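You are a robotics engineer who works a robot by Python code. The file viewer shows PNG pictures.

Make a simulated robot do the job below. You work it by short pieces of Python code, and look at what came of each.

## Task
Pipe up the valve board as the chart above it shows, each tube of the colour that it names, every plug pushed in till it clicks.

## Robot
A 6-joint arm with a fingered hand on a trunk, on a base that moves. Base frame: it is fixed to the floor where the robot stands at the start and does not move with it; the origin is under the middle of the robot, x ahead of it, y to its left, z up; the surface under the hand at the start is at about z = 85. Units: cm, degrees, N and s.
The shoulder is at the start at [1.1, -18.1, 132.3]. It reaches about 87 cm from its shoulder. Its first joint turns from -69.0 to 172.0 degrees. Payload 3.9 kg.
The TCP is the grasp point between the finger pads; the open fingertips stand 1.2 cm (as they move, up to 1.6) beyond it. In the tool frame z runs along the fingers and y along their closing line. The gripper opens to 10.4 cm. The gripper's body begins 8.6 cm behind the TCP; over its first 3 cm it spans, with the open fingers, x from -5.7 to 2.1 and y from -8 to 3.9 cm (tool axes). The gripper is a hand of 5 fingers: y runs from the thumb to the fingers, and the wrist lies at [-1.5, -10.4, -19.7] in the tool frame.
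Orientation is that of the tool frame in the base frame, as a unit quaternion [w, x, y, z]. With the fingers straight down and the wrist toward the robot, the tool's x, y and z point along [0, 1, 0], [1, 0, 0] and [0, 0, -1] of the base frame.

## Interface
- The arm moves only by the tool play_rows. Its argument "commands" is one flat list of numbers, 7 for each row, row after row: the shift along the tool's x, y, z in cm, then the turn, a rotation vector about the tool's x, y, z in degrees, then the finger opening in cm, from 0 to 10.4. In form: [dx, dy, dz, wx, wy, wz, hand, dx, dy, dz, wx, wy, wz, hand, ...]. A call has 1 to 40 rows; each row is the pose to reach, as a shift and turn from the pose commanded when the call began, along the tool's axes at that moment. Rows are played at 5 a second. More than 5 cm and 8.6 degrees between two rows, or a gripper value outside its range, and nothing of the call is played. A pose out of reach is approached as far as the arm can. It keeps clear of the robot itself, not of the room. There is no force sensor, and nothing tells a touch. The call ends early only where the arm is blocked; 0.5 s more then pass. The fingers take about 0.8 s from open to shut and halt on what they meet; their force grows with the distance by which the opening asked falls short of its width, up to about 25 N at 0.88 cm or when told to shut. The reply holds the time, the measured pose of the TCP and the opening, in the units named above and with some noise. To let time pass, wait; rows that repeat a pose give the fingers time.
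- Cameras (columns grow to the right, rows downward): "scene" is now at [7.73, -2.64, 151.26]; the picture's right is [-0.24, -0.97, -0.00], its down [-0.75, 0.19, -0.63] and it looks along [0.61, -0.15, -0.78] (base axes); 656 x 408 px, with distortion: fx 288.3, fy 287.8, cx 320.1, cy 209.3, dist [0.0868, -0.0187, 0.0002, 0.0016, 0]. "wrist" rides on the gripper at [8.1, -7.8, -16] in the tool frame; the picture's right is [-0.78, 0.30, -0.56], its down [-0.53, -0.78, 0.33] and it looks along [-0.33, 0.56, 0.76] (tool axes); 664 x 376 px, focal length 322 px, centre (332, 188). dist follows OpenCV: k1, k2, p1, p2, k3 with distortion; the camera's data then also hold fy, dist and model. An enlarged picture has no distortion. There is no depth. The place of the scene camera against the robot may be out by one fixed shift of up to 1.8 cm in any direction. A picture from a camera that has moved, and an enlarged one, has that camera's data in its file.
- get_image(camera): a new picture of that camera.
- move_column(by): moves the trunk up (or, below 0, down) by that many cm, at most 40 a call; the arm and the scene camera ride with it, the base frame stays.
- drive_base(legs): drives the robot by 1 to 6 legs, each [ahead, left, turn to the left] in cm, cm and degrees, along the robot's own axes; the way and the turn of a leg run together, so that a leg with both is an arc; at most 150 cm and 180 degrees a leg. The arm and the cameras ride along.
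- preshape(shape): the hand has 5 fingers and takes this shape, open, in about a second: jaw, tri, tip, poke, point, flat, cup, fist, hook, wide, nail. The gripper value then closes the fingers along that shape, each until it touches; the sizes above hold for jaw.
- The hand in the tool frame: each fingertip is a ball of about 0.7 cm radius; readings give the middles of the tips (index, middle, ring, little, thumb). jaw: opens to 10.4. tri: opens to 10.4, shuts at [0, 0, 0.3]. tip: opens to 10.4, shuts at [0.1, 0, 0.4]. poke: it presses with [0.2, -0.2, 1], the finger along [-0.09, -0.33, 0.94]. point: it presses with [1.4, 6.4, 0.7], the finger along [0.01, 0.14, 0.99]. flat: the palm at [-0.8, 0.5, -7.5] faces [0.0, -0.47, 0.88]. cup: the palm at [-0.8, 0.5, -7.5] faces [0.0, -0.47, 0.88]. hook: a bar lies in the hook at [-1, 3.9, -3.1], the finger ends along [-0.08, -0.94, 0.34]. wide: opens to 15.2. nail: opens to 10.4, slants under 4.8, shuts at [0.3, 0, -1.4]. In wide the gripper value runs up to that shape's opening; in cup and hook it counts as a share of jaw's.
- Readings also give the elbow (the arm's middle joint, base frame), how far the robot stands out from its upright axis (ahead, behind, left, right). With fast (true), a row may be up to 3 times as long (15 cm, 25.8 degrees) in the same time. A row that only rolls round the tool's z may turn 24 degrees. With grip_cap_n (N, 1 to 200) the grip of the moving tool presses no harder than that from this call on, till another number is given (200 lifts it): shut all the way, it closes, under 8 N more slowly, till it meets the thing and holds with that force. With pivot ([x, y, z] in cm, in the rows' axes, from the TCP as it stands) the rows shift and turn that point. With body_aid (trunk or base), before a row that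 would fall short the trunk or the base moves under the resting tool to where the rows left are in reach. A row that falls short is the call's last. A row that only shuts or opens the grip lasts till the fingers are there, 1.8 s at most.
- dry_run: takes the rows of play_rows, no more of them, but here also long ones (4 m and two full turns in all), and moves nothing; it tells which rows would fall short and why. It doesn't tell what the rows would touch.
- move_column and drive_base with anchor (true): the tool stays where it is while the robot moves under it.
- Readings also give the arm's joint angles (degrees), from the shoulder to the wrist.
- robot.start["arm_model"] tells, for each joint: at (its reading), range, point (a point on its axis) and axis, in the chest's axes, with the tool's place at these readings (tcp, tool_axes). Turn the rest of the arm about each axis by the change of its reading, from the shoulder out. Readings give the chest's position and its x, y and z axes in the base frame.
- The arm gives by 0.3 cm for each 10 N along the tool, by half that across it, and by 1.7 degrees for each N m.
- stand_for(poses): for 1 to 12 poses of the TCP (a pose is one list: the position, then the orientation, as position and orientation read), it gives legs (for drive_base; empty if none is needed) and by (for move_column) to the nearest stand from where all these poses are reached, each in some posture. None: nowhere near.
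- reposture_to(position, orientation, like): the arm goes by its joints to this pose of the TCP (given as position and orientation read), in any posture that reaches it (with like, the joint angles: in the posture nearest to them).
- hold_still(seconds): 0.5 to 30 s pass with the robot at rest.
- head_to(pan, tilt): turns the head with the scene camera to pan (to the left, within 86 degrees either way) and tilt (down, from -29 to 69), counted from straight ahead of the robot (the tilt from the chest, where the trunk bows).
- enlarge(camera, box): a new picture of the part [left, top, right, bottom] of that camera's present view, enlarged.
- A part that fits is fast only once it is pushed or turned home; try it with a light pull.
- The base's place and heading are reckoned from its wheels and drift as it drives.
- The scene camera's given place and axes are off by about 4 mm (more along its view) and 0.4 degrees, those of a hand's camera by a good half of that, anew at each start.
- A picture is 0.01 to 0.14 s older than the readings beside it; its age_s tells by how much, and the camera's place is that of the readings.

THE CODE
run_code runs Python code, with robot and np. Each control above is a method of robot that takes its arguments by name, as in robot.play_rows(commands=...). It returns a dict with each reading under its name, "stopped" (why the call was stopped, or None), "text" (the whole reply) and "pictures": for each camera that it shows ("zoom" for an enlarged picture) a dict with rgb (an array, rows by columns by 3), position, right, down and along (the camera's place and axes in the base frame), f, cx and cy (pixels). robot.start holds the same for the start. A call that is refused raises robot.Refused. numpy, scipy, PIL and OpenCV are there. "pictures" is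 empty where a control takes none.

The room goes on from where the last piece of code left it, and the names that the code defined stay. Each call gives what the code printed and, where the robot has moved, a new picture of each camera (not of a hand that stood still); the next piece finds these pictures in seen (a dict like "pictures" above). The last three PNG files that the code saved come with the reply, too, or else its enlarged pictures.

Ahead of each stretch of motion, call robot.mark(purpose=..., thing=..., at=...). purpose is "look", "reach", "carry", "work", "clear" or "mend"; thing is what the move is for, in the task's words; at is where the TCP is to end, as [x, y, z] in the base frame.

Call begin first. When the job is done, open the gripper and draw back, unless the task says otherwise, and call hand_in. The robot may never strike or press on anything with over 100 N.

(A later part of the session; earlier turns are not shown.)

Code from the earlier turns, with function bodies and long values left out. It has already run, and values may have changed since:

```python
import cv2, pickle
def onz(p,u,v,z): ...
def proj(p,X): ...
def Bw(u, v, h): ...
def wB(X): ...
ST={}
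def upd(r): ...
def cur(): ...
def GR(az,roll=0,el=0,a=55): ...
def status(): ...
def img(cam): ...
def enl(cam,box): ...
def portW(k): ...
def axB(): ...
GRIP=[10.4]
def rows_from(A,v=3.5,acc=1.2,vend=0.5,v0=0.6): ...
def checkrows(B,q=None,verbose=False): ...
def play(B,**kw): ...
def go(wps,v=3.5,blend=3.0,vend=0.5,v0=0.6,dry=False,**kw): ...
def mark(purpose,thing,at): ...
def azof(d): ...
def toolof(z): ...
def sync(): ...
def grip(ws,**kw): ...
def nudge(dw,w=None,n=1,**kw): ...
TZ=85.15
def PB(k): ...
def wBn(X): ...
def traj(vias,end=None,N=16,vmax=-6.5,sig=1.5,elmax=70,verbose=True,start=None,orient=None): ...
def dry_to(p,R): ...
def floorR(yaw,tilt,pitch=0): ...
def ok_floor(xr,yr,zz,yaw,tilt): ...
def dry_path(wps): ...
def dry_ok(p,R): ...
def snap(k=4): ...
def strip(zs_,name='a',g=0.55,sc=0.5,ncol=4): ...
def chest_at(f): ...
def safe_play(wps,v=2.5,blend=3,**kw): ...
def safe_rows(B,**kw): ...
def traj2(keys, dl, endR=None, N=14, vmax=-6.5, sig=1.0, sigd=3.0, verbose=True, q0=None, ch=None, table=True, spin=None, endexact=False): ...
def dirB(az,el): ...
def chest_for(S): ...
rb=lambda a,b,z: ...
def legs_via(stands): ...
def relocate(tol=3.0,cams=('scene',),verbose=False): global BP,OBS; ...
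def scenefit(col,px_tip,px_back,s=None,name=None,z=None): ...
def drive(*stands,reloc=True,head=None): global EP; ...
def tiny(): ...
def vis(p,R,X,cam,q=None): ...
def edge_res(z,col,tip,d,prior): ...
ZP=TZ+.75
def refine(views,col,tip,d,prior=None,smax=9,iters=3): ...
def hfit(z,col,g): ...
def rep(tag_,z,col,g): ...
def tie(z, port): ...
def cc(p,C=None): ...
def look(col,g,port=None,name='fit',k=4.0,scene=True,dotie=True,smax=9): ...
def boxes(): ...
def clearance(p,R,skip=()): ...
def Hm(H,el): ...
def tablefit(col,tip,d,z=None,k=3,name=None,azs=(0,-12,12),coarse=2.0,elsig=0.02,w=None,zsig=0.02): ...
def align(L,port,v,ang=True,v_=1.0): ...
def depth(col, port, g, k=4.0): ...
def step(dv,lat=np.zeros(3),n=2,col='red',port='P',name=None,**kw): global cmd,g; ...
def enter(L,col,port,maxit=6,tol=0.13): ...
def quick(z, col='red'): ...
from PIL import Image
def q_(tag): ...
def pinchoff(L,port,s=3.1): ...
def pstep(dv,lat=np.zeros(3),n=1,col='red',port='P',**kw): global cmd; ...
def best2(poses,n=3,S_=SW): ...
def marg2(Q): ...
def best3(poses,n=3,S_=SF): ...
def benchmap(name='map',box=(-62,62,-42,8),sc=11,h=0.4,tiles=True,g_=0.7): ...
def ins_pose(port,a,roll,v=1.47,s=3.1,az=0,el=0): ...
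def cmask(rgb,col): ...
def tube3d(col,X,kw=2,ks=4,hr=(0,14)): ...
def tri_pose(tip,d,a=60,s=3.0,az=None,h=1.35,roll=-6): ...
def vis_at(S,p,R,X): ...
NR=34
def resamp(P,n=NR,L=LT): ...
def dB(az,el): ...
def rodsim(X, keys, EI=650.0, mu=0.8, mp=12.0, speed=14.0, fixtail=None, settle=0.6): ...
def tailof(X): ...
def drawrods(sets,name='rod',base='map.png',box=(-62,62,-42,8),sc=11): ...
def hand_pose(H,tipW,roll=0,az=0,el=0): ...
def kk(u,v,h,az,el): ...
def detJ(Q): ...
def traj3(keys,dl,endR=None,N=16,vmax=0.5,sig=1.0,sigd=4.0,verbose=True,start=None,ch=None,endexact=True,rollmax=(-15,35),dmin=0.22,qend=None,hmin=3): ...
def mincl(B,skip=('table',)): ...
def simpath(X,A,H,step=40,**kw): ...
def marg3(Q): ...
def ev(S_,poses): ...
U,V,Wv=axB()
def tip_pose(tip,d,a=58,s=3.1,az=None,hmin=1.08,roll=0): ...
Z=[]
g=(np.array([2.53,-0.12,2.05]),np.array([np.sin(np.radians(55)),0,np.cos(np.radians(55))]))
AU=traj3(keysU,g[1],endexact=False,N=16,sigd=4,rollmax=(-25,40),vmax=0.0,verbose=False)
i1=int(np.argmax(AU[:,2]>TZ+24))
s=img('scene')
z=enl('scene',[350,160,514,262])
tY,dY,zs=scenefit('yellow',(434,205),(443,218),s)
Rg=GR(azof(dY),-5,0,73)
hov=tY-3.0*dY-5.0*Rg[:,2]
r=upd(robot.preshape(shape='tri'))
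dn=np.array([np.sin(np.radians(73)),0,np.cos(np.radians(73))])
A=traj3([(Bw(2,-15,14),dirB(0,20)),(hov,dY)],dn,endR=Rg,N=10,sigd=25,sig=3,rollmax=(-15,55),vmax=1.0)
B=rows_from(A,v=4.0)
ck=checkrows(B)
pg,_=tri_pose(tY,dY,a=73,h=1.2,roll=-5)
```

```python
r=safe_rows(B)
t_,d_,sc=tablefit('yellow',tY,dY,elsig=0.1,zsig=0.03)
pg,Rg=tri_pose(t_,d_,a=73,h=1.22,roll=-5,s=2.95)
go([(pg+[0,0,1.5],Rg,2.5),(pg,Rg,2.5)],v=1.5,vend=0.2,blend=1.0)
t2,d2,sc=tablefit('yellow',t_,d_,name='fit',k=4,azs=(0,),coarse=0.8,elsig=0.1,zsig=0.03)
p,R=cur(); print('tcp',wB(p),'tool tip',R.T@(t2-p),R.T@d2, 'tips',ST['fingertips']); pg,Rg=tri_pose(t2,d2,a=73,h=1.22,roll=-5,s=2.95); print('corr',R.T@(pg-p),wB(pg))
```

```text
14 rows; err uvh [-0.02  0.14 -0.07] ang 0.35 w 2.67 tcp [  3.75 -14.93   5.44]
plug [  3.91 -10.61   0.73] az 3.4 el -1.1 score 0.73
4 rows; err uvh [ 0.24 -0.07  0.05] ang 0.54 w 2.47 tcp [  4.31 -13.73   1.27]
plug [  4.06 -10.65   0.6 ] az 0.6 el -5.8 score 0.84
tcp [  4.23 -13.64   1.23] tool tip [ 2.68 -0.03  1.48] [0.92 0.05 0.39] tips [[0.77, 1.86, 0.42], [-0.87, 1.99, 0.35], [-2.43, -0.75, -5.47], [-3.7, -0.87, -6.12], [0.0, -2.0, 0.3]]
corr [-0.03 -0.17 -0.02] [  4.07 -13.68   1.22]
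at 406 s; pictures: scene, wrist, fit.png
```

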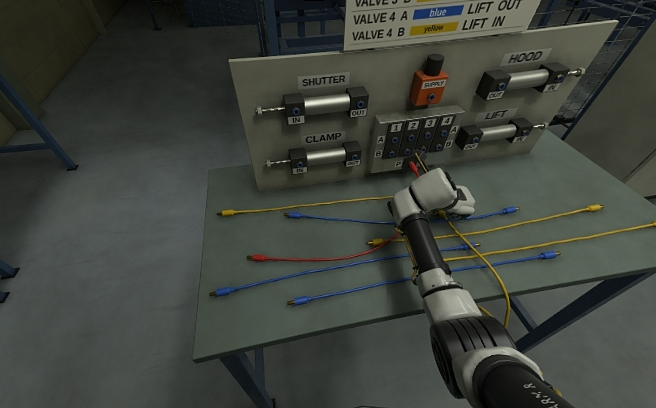

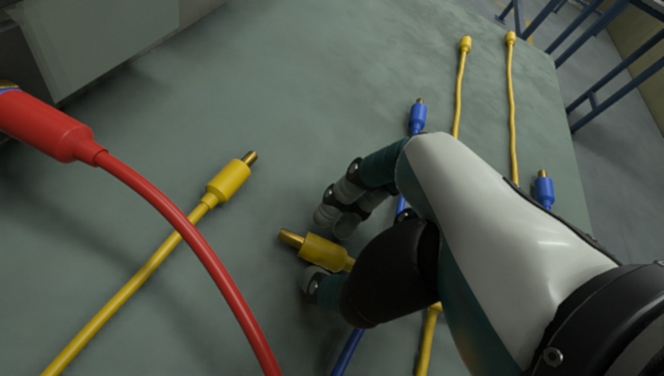

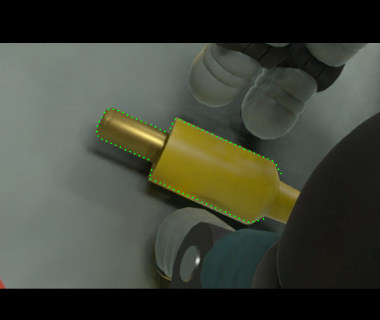

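```python
def gap(r=None):
    f=np.array((r or ST)['fingertips']); return np.round([f[0,1]-f[4,1],f[1,1]-f[4,1],f[4,2],f[:2,2].mean()],2)
g=(R.T@(t2-p),R.T@d2); Z=[]
for cap in (6,10,14):
    r=grip([0],grip_cap_n=cap); Z.append(snap()); print(cap,gap(),r['grip_width'],wB(np.array(r['position'])))
    if gap()[:2].min()<1.9: break
strip(Z,sc=0.7,ncol=4)
```

```text
6 [2.57 2.67 0.31 0.34] 0.95 [  4.26 -13.7    1.26]
10 [2.43 2.57 0.37 0.4 ] 0.81 [  4.27 -13.72   1.27]
14 [2.43 2.57 0.37 0.4 ] 0.83 [  4.26 -13.72   1.27]
at 409 s; pictures: scene, wrist, a.png
```

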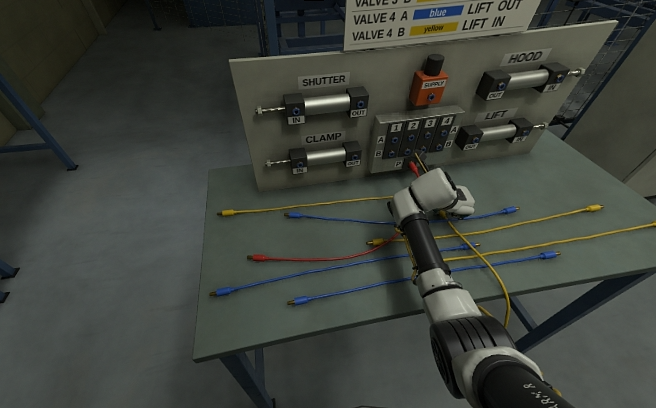

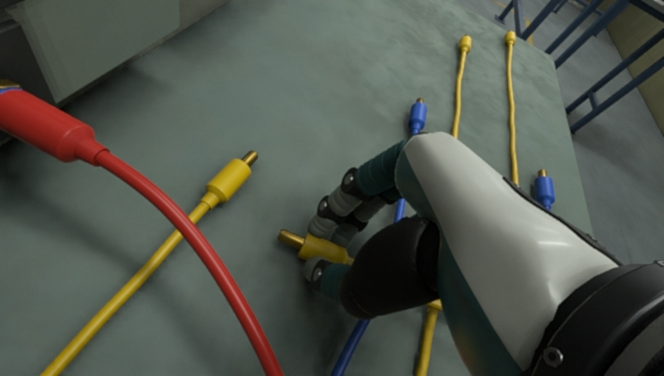

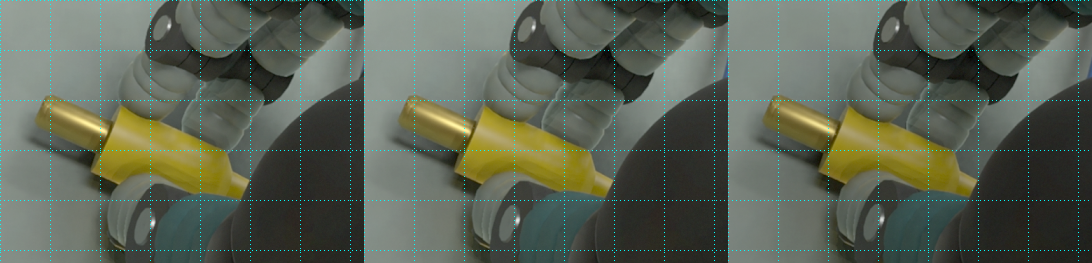

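```python
g=(np.array([2.8,-0.1,1.3]),np.array([np.sin(np.radians(72)),0,np.cos(np.radians(72))]))
keysU=[kk(4,-10,3,2,6),kk(3,-8,9,4,28),kk(2,-8,17,5,48),kk(2,-10,30,5,66),kk(2,-11,45,5,77),kk(4,-12,58,5,82),kk(6,-12,70,5,84)]
AU=traj3(keysU,g[1],endexact=False,N=16,sigd=4,rollmax=(-25,40),vmax=0.5)
BU=rows_from(AU,v=2.6); ck=checkrows(BU); print(ck,mincl(BU)); assert ck['margin']>5
mark('mend','yellow tube',AU[-1,:3])
Z=[snap()]; i0=0
def upto(h,v=1.5):
    global i0
    i1=int(np.argmax(AU[:,2]>TZ+h)) if AU[-1,2]>TZ+h else len(AU)-1
    B=rows_from(AU[i0:i1+1],v=v,v0=0.4,acc=0.6,vend=0.8); B[:,7]=0; i0=i1
    r=play(B); Z.append(snap()); print('   ',gap(),r['grip_width']); return gap()[:2].min()>2.1
upto(3.0,0.7) and upto(8)
strip(Z,sc=0.7,ncol=4)
```

```text
[  4. -14.   1.] az 4 el -1 roll -5 [ 29.  14.  67. -28. -74.  90.] det -1.38
[  3. -11.   6.] az 3 el 22 roll -6 [ 22.  15.  78. -30. -62. 107.] det -1.19
[  2. -10.  14.] az 3 el 43 roll -3 [ 17.  18.  88. -33. -53. 122.] det -0.93
[  2. -11.  23.] az 4 el 58 roll -2 [ 16.  21.  96. -35. -50. 132.] det -0.75
[  2. -11.  32.] az 4 el 68 roll -2 [ 20.  23. 101. -37. -52. 136.] det -0.68
[  2. -12.  41.] az 5 el 75 roll -2 [ 28.  22. 104. -38. -56. 135.] det -0.68
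[  3. -12.  49.] az 6 el 80 roll -2 [ 39.  22. 103. -38. -60. 130.] det -0.74
[  5. -12.  58.] az 9 el 83 roll -2 [ 52.  22.  98. -36. -63. 123.] det -0.85
[  6. -13.  67.] az 10 el 85 roll -2 [ 66.  21.  91. -34. -64. 117.] det -0.98
{'margin': 35.6, 'maxstep': 4.1, 'arm_clear': 16.0, 'q': array([ 66.,  21.,  92., -34., -64., 117.])} (5.6, 'portP', 0)
7 rows; err uvh [ 0.08 -0.04  0.02] ang 0.28 w 0.8 tcp [  4.21 -12.64   3.04]
    [2.26 2.49 0.32 0.39] 0.8
8 rows; err uvh [-0.11  0.15 -0.04] ang 0.25 w 0.0 tcp [  3.03 -10.72   7.98]
    [1.03 1.09 0.29 0.43] 0.0
at 413 s; pictures: scene, wrist, a.png
```

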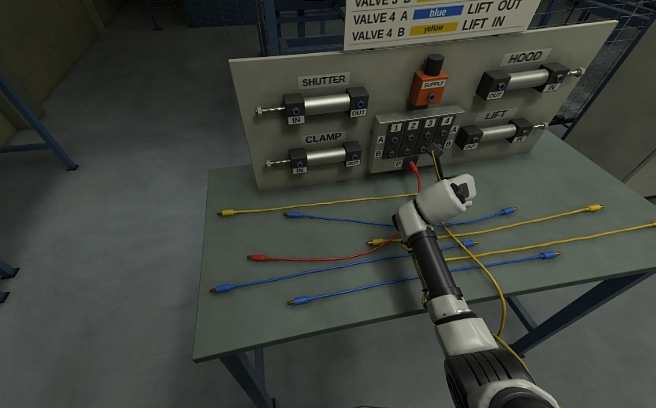

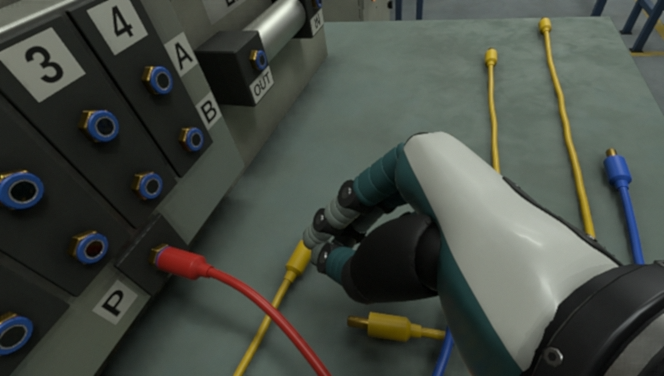

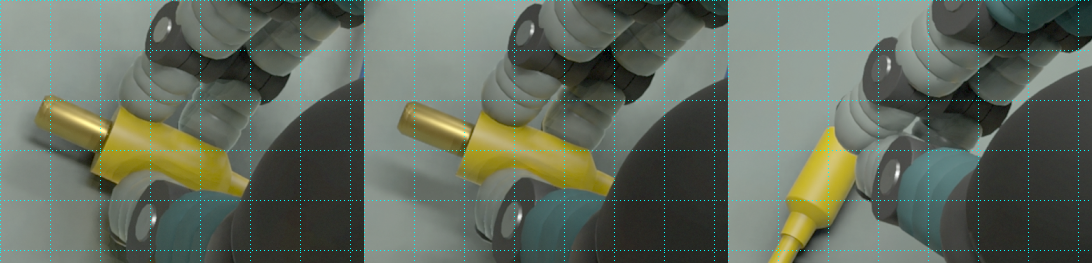

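```python
w=sync(); t0=onz(cc(w),348,321,ZP); d0=t0-onz(cc(w),408,328,ZP); d0/=np.linalg.norm(d0)
t_,d_,sc=tablefit('yellow',t0,d0,elsig=0.03,zsig=0.02)
pg,Rg=tri_pose(t_,d_,a=78,h=1.25,roll=-5,s=2.95); print(clearance(pg,Rg,skip=('table',)))
mark('mend','yellow tube plug',pg)
go([(pg+[0,0,2.5],Rg,2.6),(pg,Rg,2.4)],v=2.5,vend=0.2,blend=1.5)
t2,d2,sc=tablefit('yellow',t_,d_,name='fit',k=4,azs=(0,),coarse=0.8,elsig=0.03,zsig=0.02)
p,R=cur(); print('tcp',wB(p),'tool tip',R.T@(t2-p),R.T@d2, 'tips',ST['fingertips']); pg,Rg=tri_pose(t2,d2,a=78,h=0.85,roll=-5,s=2.95); print('corr',R.T@(pg-p),wB(pg))
```

```text
plug [  1.52 -11.81   0.75] az 8.2 el -0.3 score 0.77
[(9.0, 'port1A', 'cam'), (10.0, 'manifold', 'cam')]
10 rows; err uvh [0.07 0.04 0.2 ] ang 0.39 w 2.63 tcp [  1.99 -14.76   1.45]
plug [  1.65 -11.8    0.73] az 7.5 el -1.0 score 0.9
tcp [  1.9  -14.78   1.44] tool tip [2.76 0.1  1.34] [0.97 0.01 0.23] tips [[0.88, 2.02, 0.37], [-0.9, 1.9, 0.35], [-2.45, -0.68, -5.49], [-3.59, -0.82, -6.21], [-0.08, -2.11, 0.33]]
corr [-0.16  0.05  0.58] [  2.01 -14.8    0.85]
at 417 s; pictures: scene, wrist, fit.png
```

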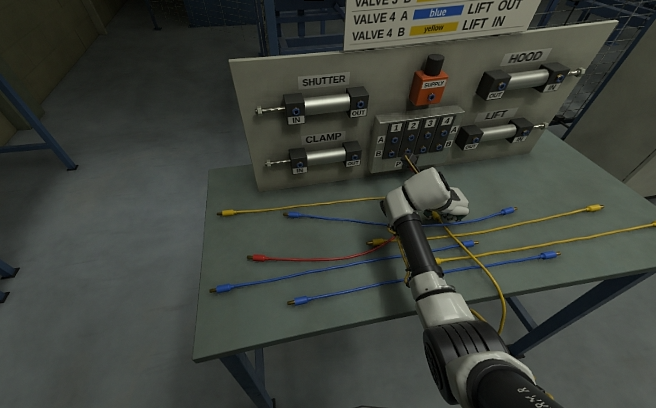

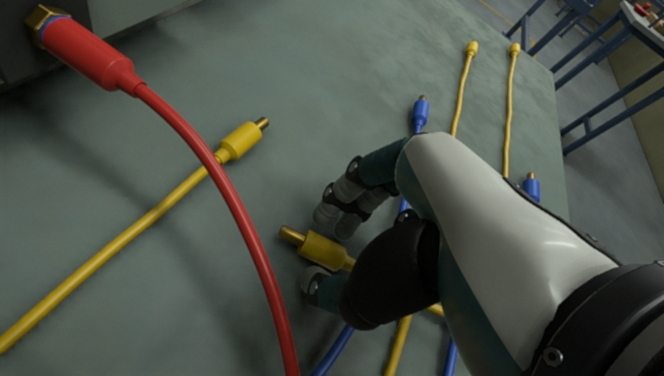

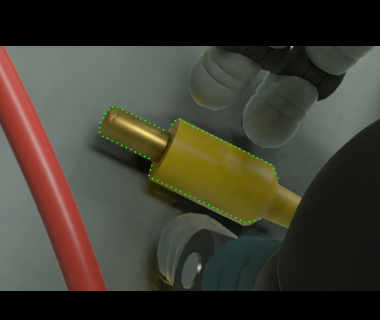

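```python
dl_=pg-p
r=upd(robot.play_rows(commands=[float(x) for f_,w_ in ((0.5,1.9),(1,1.9)) for x in [*(R.T@(dl_*f_)),0,0,0,w_]],grip_cap_n=12)); print(wB(np.array(r['position'])),r['fingertips'])
g=(R.T@(t2-p)-[0,0,0.35],R.T@d2); Z=[snap()]
for cap in (10,18):
    r=grip([0],grip_cap_n=cap); Z.append(snap()); print(cap,gap(),r['grip_width'],wB(np.array(r['position'])),r['fingertips'][:2],r['fingertips'][4])
    if gap()[:2].min()<2.5: break
strip(Z,sc=0.7,ncol=4)
```

```text
[  2.13 -14.71   0.99] [[0.82, 1.49, 0.35], [-0.91, 1.45, 0.22], [-2.48, -0.69, -5.91], [-3.6, -0.79, -6.51], [0.13, -1.16, 0.08]]
10 [2.62 2.67 0.1  0.27] 1.63 [  2.12 -14.78   0.99] [[0.77, 1.39, 0.27], [-0.87, 1.44, 0.27]] [0.09, -1.23, 0.1]
18 [2.53 2.48 0.1  0.26] 1.59 [  2.14 -14.79   0.96] [[0.9, 1.3, 0.31], [-0.96, 1.25, 0.22]] [0.09, -1.23, 0.1]
at 419 s; pictures: scene, wrist, a.png
```

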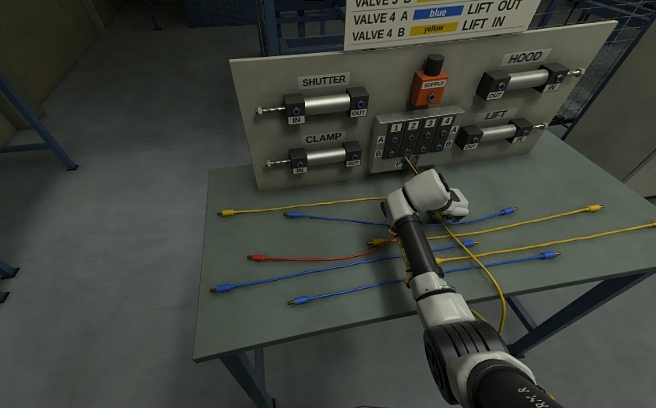

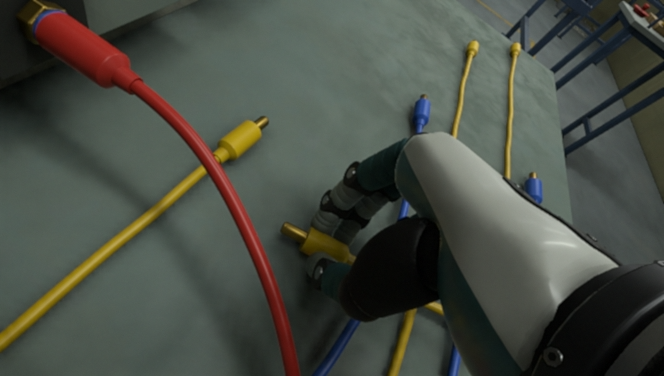

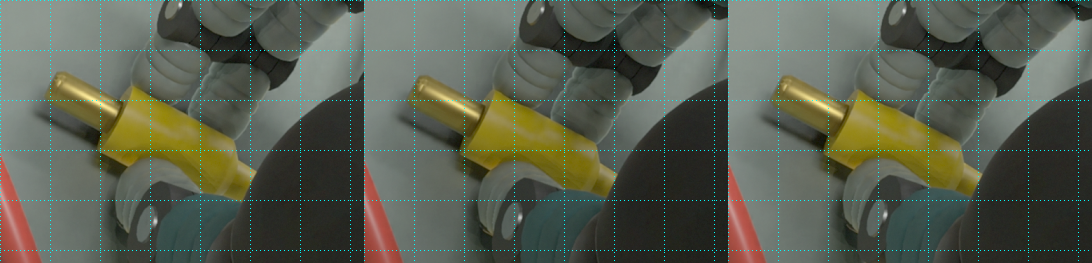

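```python
p,R=cur(); Z=[Z[-1]]
r=upd(robot.play_rows(commands=[float(x) for h in (0.2,0.4,0.7,1.0) for x in [*(R.T@np.array([0,0,h])),0,0,0,0]],grip_cap_n=13)); Z.append(snap()); print(gap(),r['grip_width'],wB(np.array(r['position'])),ST['clock'])
for i in range(2):
    r=upd(robot.hold_still(seconds=1.0)); Z.append(snap()); print(gap(),r['grip_width'],ST['clock'])
for z in Z: rep('',z,'yellow',g)
strip(Z,sc=0.6,ncol=4)
```

```text
[2.54 2.52 0.1  0.42] 1.49 [  2.14 -14.84   1.7 ] 420.4
[2.54 2.53 0.1  0.34] 1.49 421.7
[2.54 2.53 0.1  0.34] 1.49 422.7
 t 422.7 tip [ 3.04 -0.12  0.29] s 2.93 out -0.43 a 82.9 yaw -0.9 sc 0.72 w 1.49
 t 422.7 tip [ 2.94 -0.03  0.72] s 2.88 out -0.17 a 79.2 yaw -0.4 sc 0.75 w 1.49
 t 422.7 tip [ 2.95 -0.05  0.69] s 2.88 out -0.19 a 79.5 yaw -0.5 sc 0.76 w 1.49
 t 422.7 tip [ 2.93 -0.02  0.76] s 2.87 out -0.15 a 78.8 yaw -0.2 sc 0.74 w 1.49
at 423 s; pictures: scene, wrist, a.png
```

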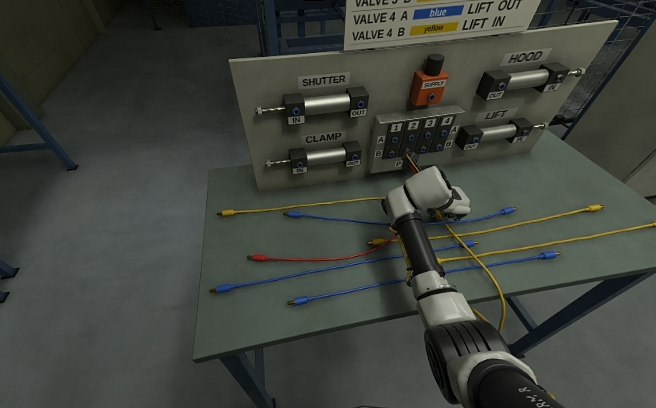

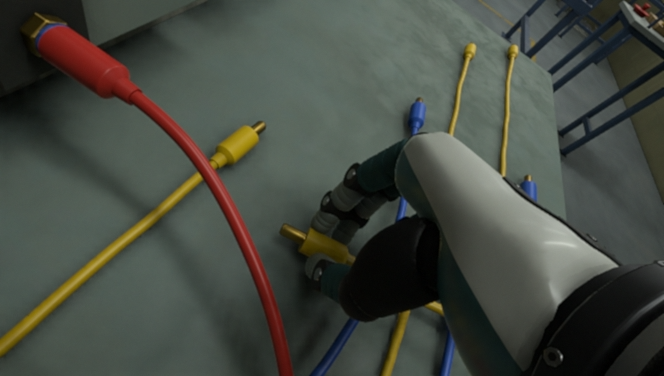

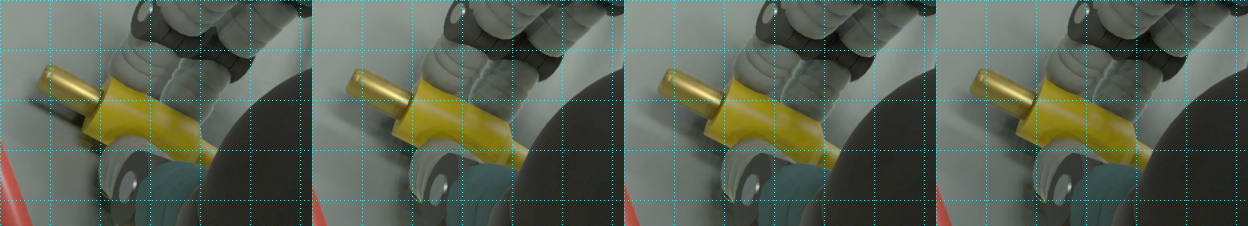

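```python
g=(np.array([2.9,-0.03,0.95]),np.array([np.sin(np.radians(78)),0,np.cos(np.radians(78))]))
keysU=[kk(2,-10.5,3.5,6,6),kk(2,-8.5,9,6,26),kk(2,-8,17,5,46),kk(2,-10,30,5,66),kk(2,-11,45,5,77),kk(4,-12,58,5,82),kk(6,-12,70,5,84)]
AU=traj3(keysU,g[1],endexact=False,N=16,sigd=4,rollmax=(-25,40),vmax=0.5,verbose=False)
BU=rows_from(AU,v=2.6); ck=checkrows(BU); print(ck,mincl(BU)); assert ck['margin']>5
Z=[Z[-1]]; i0=0
upto(4.0,0.8) and upto(8,1.2) and upto(14)
for z in Z: rep('',z,'yellow',g)
strip(Z,sc=0.6,ncol=4)
```

```text
{'margin': 35.8, 'maxstep': 4.0, 'arm_clear': 16.6, 'q': array([ 69.,  20.,  91., -33., -70., 110.])} (6.1, 'portP', 0)
8 rows; err uvh [0.01 0.08 0.07] ang 0.42 w 1.57 tcp [  2.35 -13.02   4.13]
    [2.56 2.53 0.1  0.29] 1.57
7 rows; err uvh [-0.04 -0.09 -0.11] ang 0.42 w 1.61 tcp [  2.24 -11.47   7.93]
    [2.46 2.43 0.19 0.26] 1.61
7 rows; err uvh [0.07 0.1  0.09] ang 0.38 w 1.39 tcp [  2.2  -10.29  14.11]
    [2.47 2.46 0.24 0.34] 1.39
 t 429.0 tip [ 2.93 -0.02  0.76] s 2.88 out -0.15 a 78.9 yaw -0.3 sc 0.74 w 1.39
 t 429.0 tip [ 2.97 -0.04  0.64] s 2.9 out -0.23 a 79.8 yaw -0.3 sc 0.68 w 1.39
 t 429.0 tip [2.9  0.08 0.84] s 2.83 out -0.36 a 72.9 yaw 4.0 sc 0.48 w 1.39
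 t 429.0 tip [ 2.84 -0.04  0.89] s 2.79 out -0.32 a 72.4 yaw 1.5 sc 0.49 w 1.39
at 429 s; pictures: scene, wrist, a.png
```

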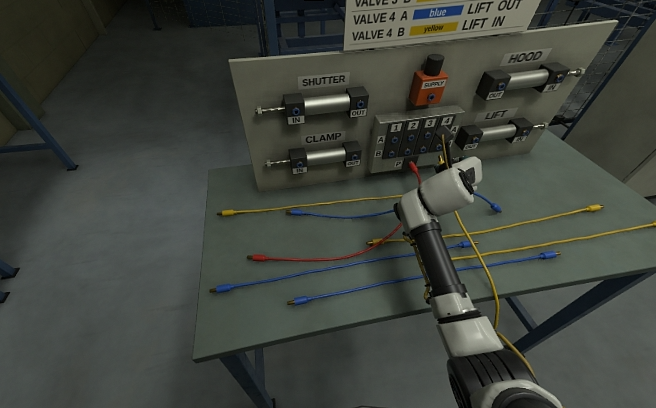

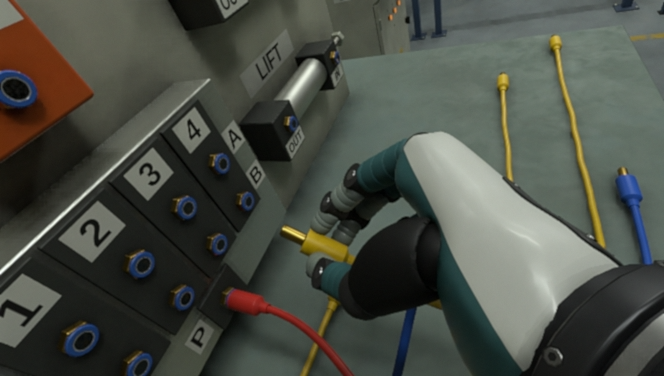

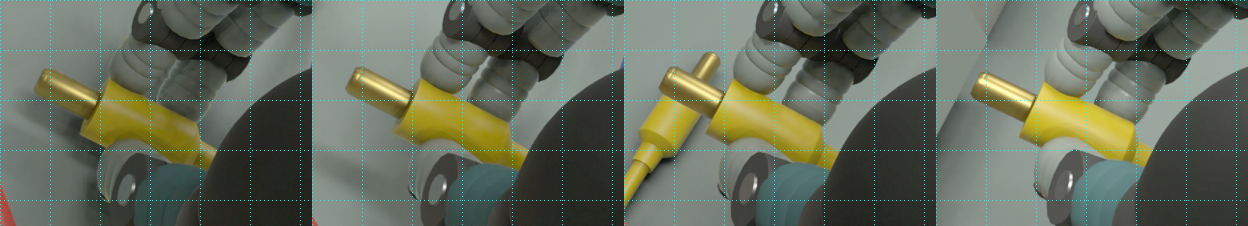

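```python
g=(np.array([2.85,-0.03,1.15]),np.array([np.sin(np.radians(73)),0,np.cos(np.radians(73))]))
keysU=[kk(2,-9,20,5,32),kk(2,-10,30,5,44),kk(2,-11,42,5,58),kk(4,-11,55,5,68),kk(6,-11,69.5,5,76)]
AU=traj3(keysU,g[1],endexact=False,N=16,sigd=2,rollmax=(-25,40),vmax=0.5,verbose=True)
BU=rows_from(AU,v=2.6); ck=checkrows(BU); print(ck,mincl(BU)); assert ck['margin']>5
Z=[Z[-1]]; i0=0
upto(22,2.0) and upto(34,2.5)
for z in Z: rep('',z,'yellow',g)
strip(Z,sc=0.7,ncol=4)
```

```text
[  2. -10.  14.] az 4 el 37 roll -5 [ 20.  16.  88. -31. -60. 113.] det -1.03
[  2. -12.  20.] az 5 el 36 roll -12 [ 23.  16.  94. -37. -68. 107.] det -1.03
[  2. -12.  27.] az 5 el 43 roll -13 [ 26.  15.  99. -40. -70. 107.] det -0.96
[  2. -12.  34.] az 5 el 51 roll -12 [ 30.  16. 103. -41. -71. 110.] det -0.9
[  2. -13.  40.] az 5 el 58 roll -10 [ 36.  16. 103. -42. -71. 111.] det -0.88
[  3. -12.  47.] az 5 el 64 roll -9 [ 43.  17. 102. -42. -72. 111.] det -0.91
[  4. -12.  53.] az 5 el 69 roll -8 [ 52.  17.  98. -41. -71. 110.] det -0.98
[  5. -12.  60.] az 5 el 72 roll -6 [ 61.  18.  93. -40. -71. 108.] det -1.06
[  6. -12.  66.] az 5 el 76 roll -5 [ 71.  18.  87. -38. -70. 107.] det -1.14
{'margin': 38.2, 'maxstep': 3.8, 'arm_clear': 18.3, 'q': array([ 71.,  18.,  87., -38., -70., 107.])} (8.5, 'portP', 0)
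7 rows; err uvh [-0.11 -0.19  0.05] ang 0.61 w 1.37 tcp [  2.27 -12.02  22.12]
    [2.47 2.46 0.24 0.34] 1.37
8 rows; err uvh [ 0.06  0.26 -0.09] ang 0.65 w 1.37 tcp [  2.17 -12.17  33.94]
    [2.47 2.46 0.24 0.34] 1.37
 t 433.7 tip [ 2.84 -0.04  0.89] s 2.79 out -0.32 a 72.4 yaw 1.5 sc 0.49 w 1.37
 t 433.7 tip [2.67 0.17 1.42] s 2.81 out 0.06 a 68.8 yaw 2.3 sc 0.67 w 1.37
 t 433.7 tip [2.63 0.19 1.53] s 2.81 out 0.14 a 68.1 yaw 2.2 sc 0.69 w 1.37
at 434 s; pictures: scene, wrist, a.png
```

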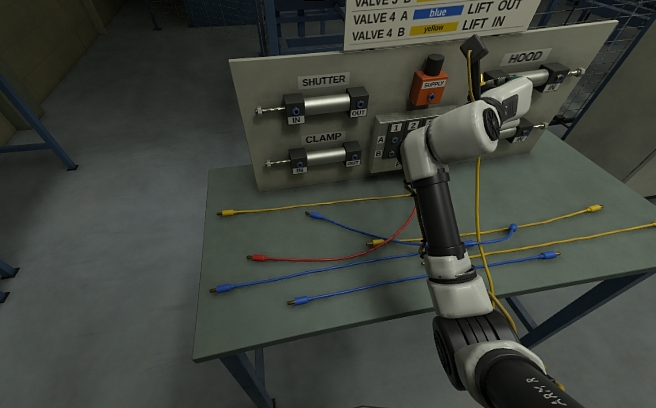

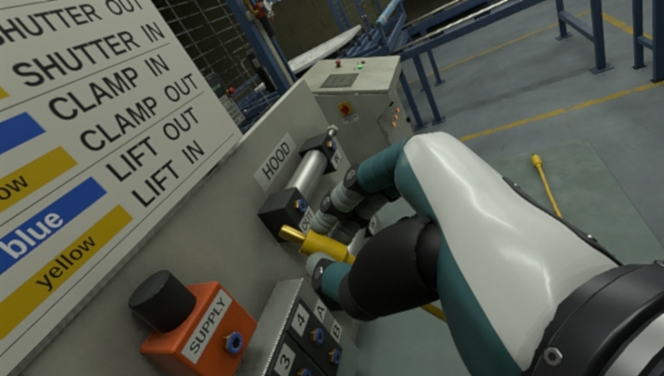

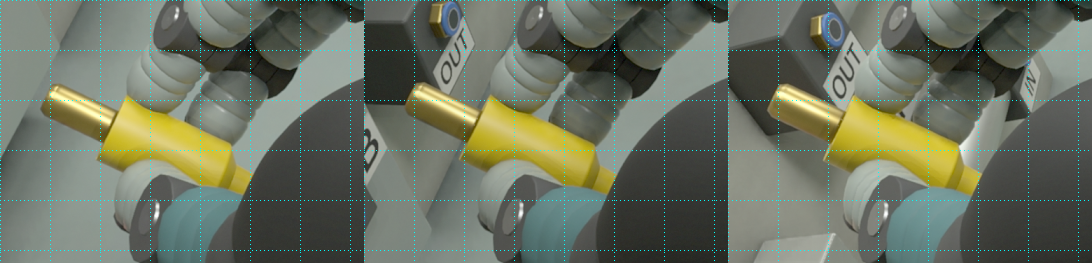

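```python
Z=[Z[-1]]
upto(52,2.5) and upto(70,1.8)
strip(Z,sc=0.7,ncol=4)
```

```text
11 rows; err uvh [ 0.14 -0.1   0.08] ang 0.29 w 1.42 tcp [  4.2  -12.25  52.11]
    [2.35 2.46 0.23 0.32] 1.42
10 rows; err uvh [-0.12 -0.22 -0.21] ang 0.28 w 1.39 tcp [  5.87 -12.17  66.11]
    [2.48 2.42 0.25 0.3 ] 1.39
at 441 s; pictures: scene, wrist, a.png
```

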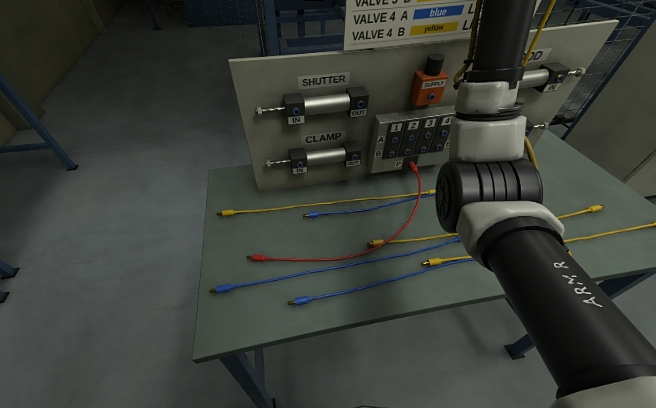

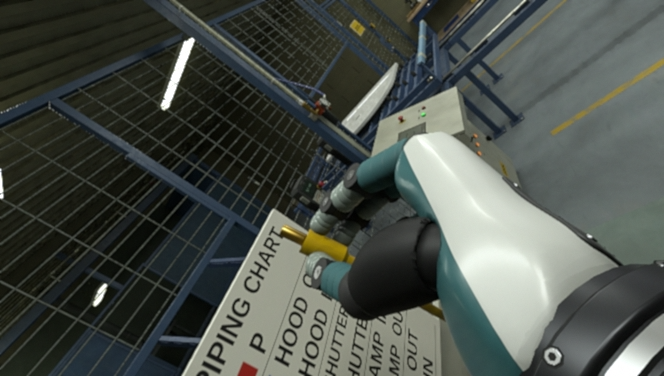

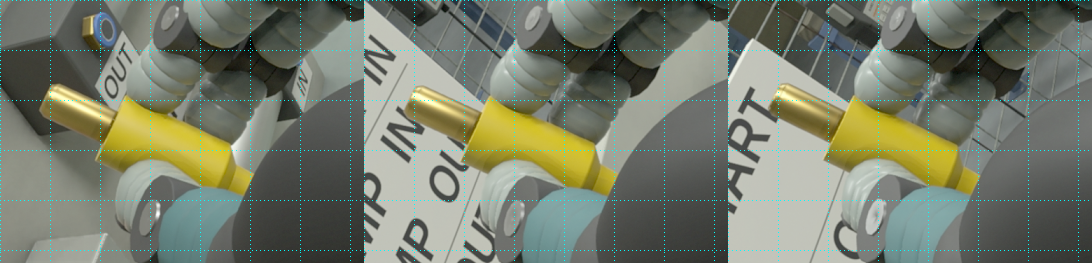

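```python
g=(np.array([2.72,0.05,1.35]),np.array([np.sin(np.radians(70)),0,np.cos(np.radians(70))]))
A=traj3([kk(16,-9,71,0,76),kk(28,-8,70,-10,76)],g[1],endexact=False,N=8,sigd=2,rollmax=(-25,40),vmax=0.5,verbose=True)
B=rows_from(A,v=1.6,v0=0.3,acc=0.3,vend=0.2); B[:,7]=0; ck=checkrows(B); print(ck,mincl(B)); assert ck['margin']>5
mark('mend','yellow tube',A[-1,:3])
r=safe_rows(B); print(gap())
z=enl('scene',[330,120,549,256]); Image.fromarray((255*(z['rgb']/255.)**0.7).astype(np.uint8)).resize((984,612),Image.BICUBIC).save('a.png')
```

```text
[  6. -12.  66.] az 1 el 73 roll -5 [ 70.  18.  88. -38. -70. 107.] det -1.13
[ 11. -11.  67.] az 1 el 75 roll -5 [ 73.  23.  79. -35. -63. 111.] det -1.12
[ 17. -10.  68.] az -1 el 76 roll -4 [ 77.  28.  68. -33. -55. 114.] det -1.02
[22. -9. 68.] az -5 el 76 roll -3 [ 82.  32.  57. -30. -48. 116.] det -0.84
[27. -9. 67.] az -10 el 76 roll -1 [ 86.  35.  45. -28. -39. 116.] det -0.6
{'margin': 41.2, 'maxstep': 3.2, 'arm_clear': 33.8, 'q': array([ 86.,  35.,  45., -28., -39., 116.])} (13.2, 'chart', 0)
19 rows; err uvh [0.08 0.18 0.16] ang 0.33 w 1.29 tcp [27.49 -9.09 66.85]
[2.37 2.43 0.22 0.33]
at 446 s; pictures: scene, wrist, a.png
```

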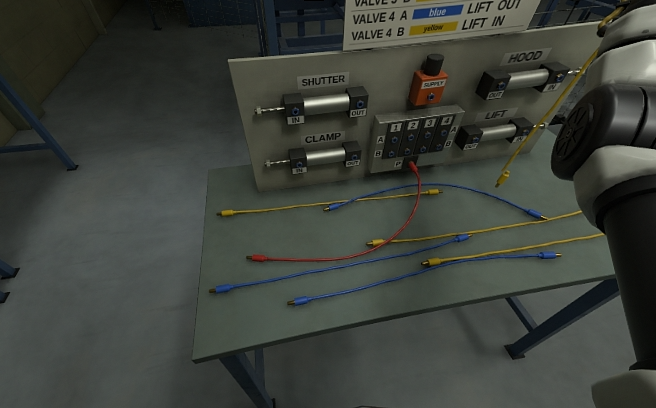

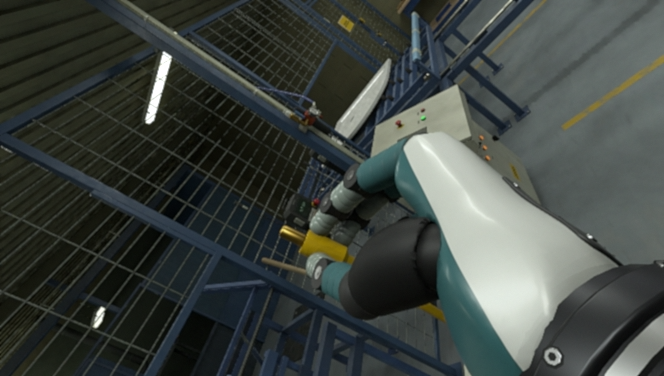

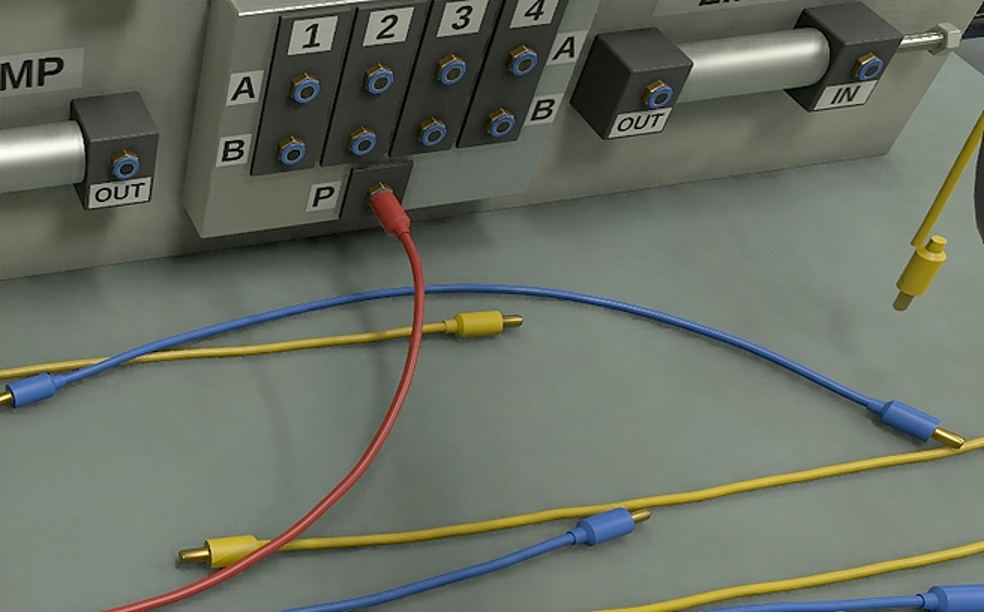

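```python
A=traj3([kk(31,-6,68,-15,74),kk(31.5,-6,65.0,-20,74)],g[1],endexact=False,N=6,sigd=2,rollmax=(-25,40),vmax=0.5,verbose=True)
B=rows_from(A,v=0.9,v0=0.3,acc=0.3,vend=0.3); B[:,7]=0; ck=checkrows(B); print(ck,mincl(B)); assert ck['margin']>5
r=safe_rows(B); print(gap())
z=enl('scene',[437,120,656,256]); Image.fromarray((255*(z['rgb']/255.)**0.7).astype(np.uint8)).resize((984,612),Image.BICUBIC).save('a.png')
```

```text
[27. -9. 67.] az -10 el 76 roll -1 [ 87.  35.  44. -28. -39. 116.] det -0.6
[29. -8. 66.] az -13 el 75 roll 0 [ 91.  35.  35. -27. -34. 115.] det -0.44
[30. -7. 64.] az -16 el 74 roll 1 [ 94.  36.  29. -26. -30. 114.] det -0.31
[31. -7. 62.] az -20 el 74 roll 3 [ 95.  37.  24. -25. -27. 115.] det -0.22
{'margin': 22.3, 'maxstep': 3.1, 'arm_clear': 43.5, 'q': array([ 95.,  37.,  24., -25., -27., 115.])} (13.2, 'chart', 0)
10 rows; err uvh [-0.18  0.07  0.03] ang 0.45 w 1.3 tcp [31.08 -6.65 62.16]
[2.37 2.43 0.22 0.33]
at 453 s; pictures: scene, wrist, a.png
```

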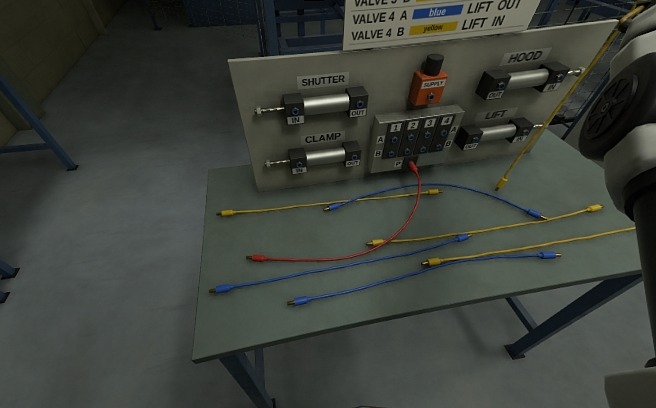

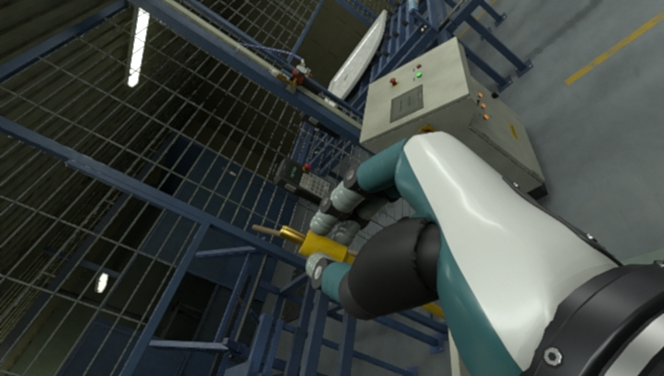

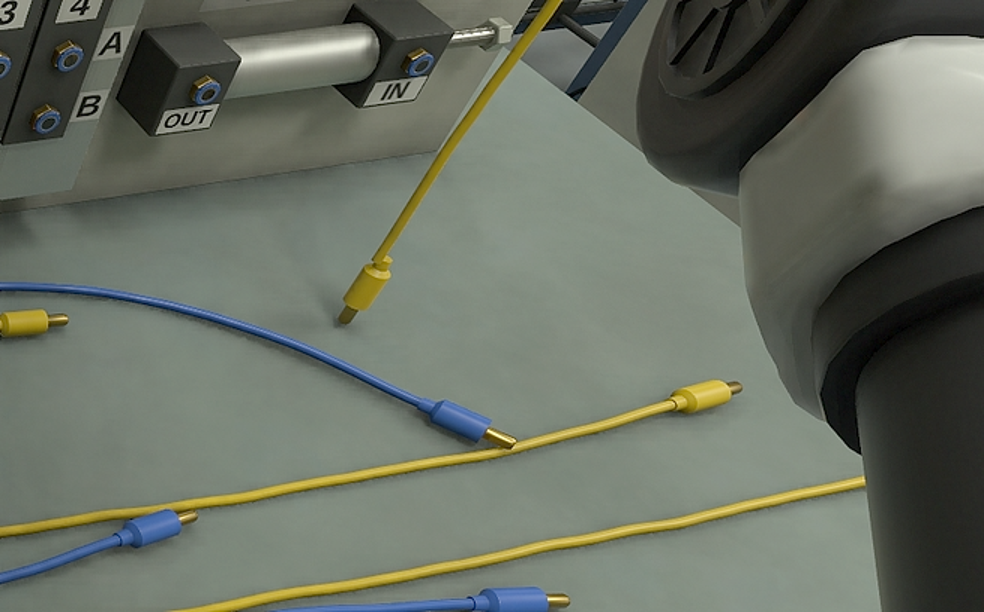

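```python
s=img('scene'); tl_=wB(onz(cc(s),497,191,TZ+0.2)); print(tl_)
p,R=cur(); top=wB(p+R@g[0]); Xh=np.linspace(top,[tl_[0],tl_[1],top[2]-65.5],NR); Xh[:,2]=np.maximum(Xh[:,2],0.3)
pe,Re=hand_pose(g,portW('1B')-2.5*V,roll=38)
res_=[]
for kd in ([kk(26,-14,61,-20,72),kk(17,-23,52,-15,68),kk(5,-28,39,-5,58),kk(-4,-25,26,0,38),kk(-7,-15,16,0,14)],
           [kk(25,-13,61,-20,72),kk(14,-21,52,-15,68),kk(3,-25,39,-5,58),kk(-5,-22,26,0,38),kk(-7,-14,16,0,14)]):
    AD=traj3(kd+[kk(-7,-7,12.5,0,2),(pe,V)],g[1],endR=Re,N=22,sigd=4,rollmax=(-20,40),vmax=0.5,verbose=len(res_)==0)
    o2=simpath(Xh,AD,g,speed=10); print([tailof(x).tolist() for x in o2[3::4]],tailof(o2[-1]),o2[-1][:,1].min().round(1),min(x[:,1].min() for x in o2).round(1)); res_.append((o2[-1],AD))
drawrods([r_[0] for r_ in res_],box=(-62,62,-46,8))
```

```text
[23.88 -9.16  0.2 ]
[31. -7. 62.] az -21 el 74 roll 3 [ 94.  37.  25. -24. -28. 114.] det -0.24
[ 28. -12.  60.] az -19 el 71 roll -2 [ 72.  37.  57. -35. -51. 124.] det -0.84
[ 23. -18.  55.] az -19 el 70 roll -6 [ 54.  38.  79. -45. -69. 130.] det -0.98
[ 18. -22.  51.] az -15 el 69 roll -10 [ 41.  38.  94. -51. -80. 131.] det -0.88
[ 13. -26.  46.] az -11 el 66 roll -14 [ 29.  35. 105. -57. -86. 129.] det -0.74
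[  8. -28.  40.] az -7 el 61 roll -17 [ 18.  29. 116. -60. -88. 125.] det -0.6
[  3. -29.  35.] az -5 el 53 roll -17 [ 10.  20. 125. -59. -85. 117.] det -0.48
[ -1. -28.  28.] az -4 el 43 roll -13 [  7.  11. 128. -52. -83. 107.] det -0.45
[ -4. -25.  22.] az -3 el 32 roll -5 [  9.   6. 126. -41. -87.  98.] det -0.52
[ -6. -20.  17.] az -1 el 19 roll 4 [ 18.   7. 114. -27. -95.  93.] det -0.79
[ -7. -12.  13.] az 1 el 7 roll 18 [ 34.  11.  91.  -9. -99.  93.] det -1.23
[-7. -6. 12.] az 0 el 0 roll 38 [ 53.  15.  59.  12. -96.  94.] det -1.27
[[25.7, -8.3, 0.3, -4.5], [25.7, -8.3, 0.3, -14.5], [25.7, -8.3, 0.3, -14.5], [25.7, -8.3, 0.3, -14.5], [25.7, -8.3, 0.3, -14.5]] [ 25.7  -8.3   0.3 -14.5] -29.1 -34.0
[[25.7, -8.3, 0.3, -4.2], [25.8, -8.3, 0.3, -24.3], [25.8, -8.3, 0.3, -24.3], [25.8, -8.3, 0.3, -24.3], [25.8, -8.3, 0.3, -24.3]] [ 25.8  -8.3   0.3 -24.3] -28.9 -31.8
at 457 s; pictures: rod.png
```

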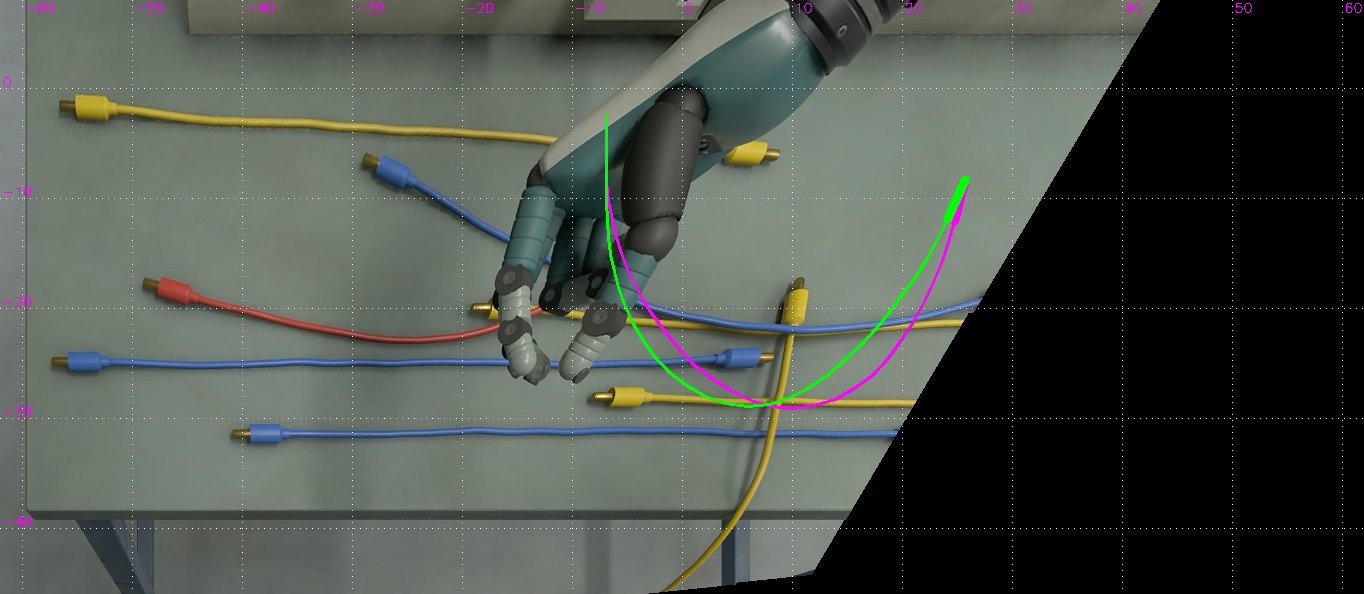

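```python
def benchmap(name='map',box=(-62,62,-42,8),sc=11,h=0.4,g_=0.7,k=3):
    s=img('scene'); u0,u1,v0,v1=box; us=np.arange(u0,u1,1/sc); vs_=np.arange(v1,v0,-1/sc); UU,VV=np.meshgrid(us,vs_); U,V,W=axB()
    X=Bw(0,0,h)+UU[...,None]*U+VV[...,None]*V; Xf=X.reshape(-1,3); out=np.zeros((Xf.shape[0],3),np.float32); wt=np.zeros(Xf.shape[0],np.float32)
    P=np.array([proj(cc(s),x) for x in X[::40,::40].reshape(-1,3)]); P=P[(P[:,0]>-30)&(P[:,0]<690)&(P[:,1]>-30)&(P[:,1]<440)]; lo=np.clip(P.min(0)-12,0,[656,408]); hi=np.clip(P.max(0)+12,0,[656,408]); tw,th=656/k,408/k
    ls=np.unique(np.clip(np.linspace(lo[0],max(lo[0],hi[0]-tw),int(np.ceil((hi[0]-lo[0]-tw)/(tw*0.85)))+1 if hi[0]-lo[0]>tw else 1),0,656-tw)); ts=np.unique(np.clip(np.linspace(lo[1],max(lo[1],hi[1]-th),int(np.ceil((hi[1]-lo[1]-th)/(th*0.8)))+1 if hi[1]-lo[1]>th else 1),0,408-th))
    for l in ls:
        for t in ts:
            z=enl('scene',[float(l),float(t),float(l+tw-.01),float(t+th-.01)]); c=cc(z); D=Xf-c['position']; zz=D@c['along']; px=c['cx']+c['f']*(D@c['right'])/zz; py=c['cy']+c['f']*(D@c['down'])/zz; H_,W_=z['rgb'].shape[:2]
            ok=(zz>0)&(px>2)&(py>2)&(px<W_-3)&(py<H_-3)
            im=cv2.remap(z['rgb'],px.reshape(UU.shape).astype(np.float32),py.reshape(UU.shape).astype(np.float32),cv2.INTER_LINEAR).reshape(-1,3)
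            w_=np.where(ok,np.minimum(np.minimum(px,W_-px),np.minimum(py,H_-py)),0).astype(np.float32)**2; out+=im*w_[:,None]; wt+=w_
    im=(255*(out/np.maximum(wt,1e-6)[:,None]/255.)**g_).reshape(*UU.shape,3).astype(np.uint8).copy()
    for u in range(int(np.ceil(u0/10))*10,int(u1)+1,10):
        x=int((u-u0)*sc)
        if x<im.shape[1]: im[::6,x]=(255,255,255); cv2.putText(im,str(u),(x+2,12),0,0.45,(255,0,255),1)
    for v in range(int(np.ceil(v0/10))*10,int(v1)+1,10):
        y=int((v1-v)*sc)
        if y<im.shape[0]: im[y,::6]=(255,255,255); cv2.putText(im,str(v),(2,y-2),0,0.45,(255,0,255),1)
    Image.fromarray(im).save(name+'.png')
benchmap()
```

```text
at 463 s; pictures: map.png
```

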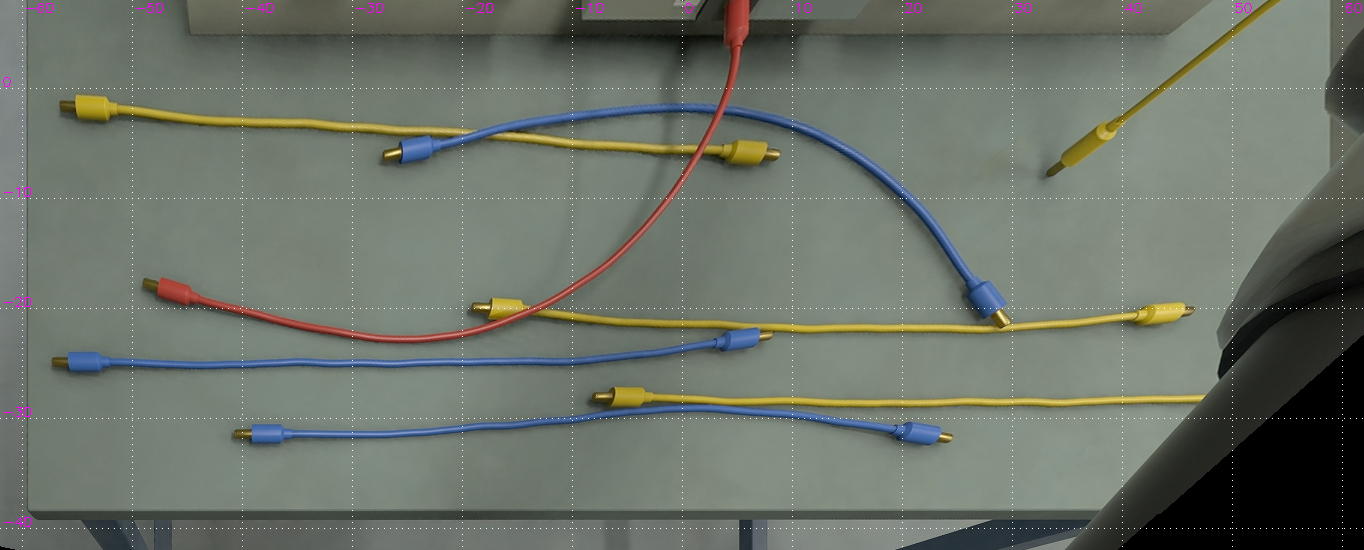

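```python
nudge(np.array([0,0,-2.6])-0.8*V,n=9)
s=img('scene'); z=enl('scene',[437,120,656,256]); Image.fromarray((255*(z['rgb']/255.)**0.7).astype(np.uint8)).resize((984,612),Image.BICUBIC).save('a.png'); print(gap()); status()
```

```text
[2.06 2.19 0.16 0.3 ]
t 468.9 tcp B [31.03 -7.63 59.5 ] q [ 83.   38.6  40.  -16.7 -33.7 113.8] w 1.28 stand [-41.78 -70.59   0.21 127.15]
at 469 s; pictures: scene, wrist, a.png
```

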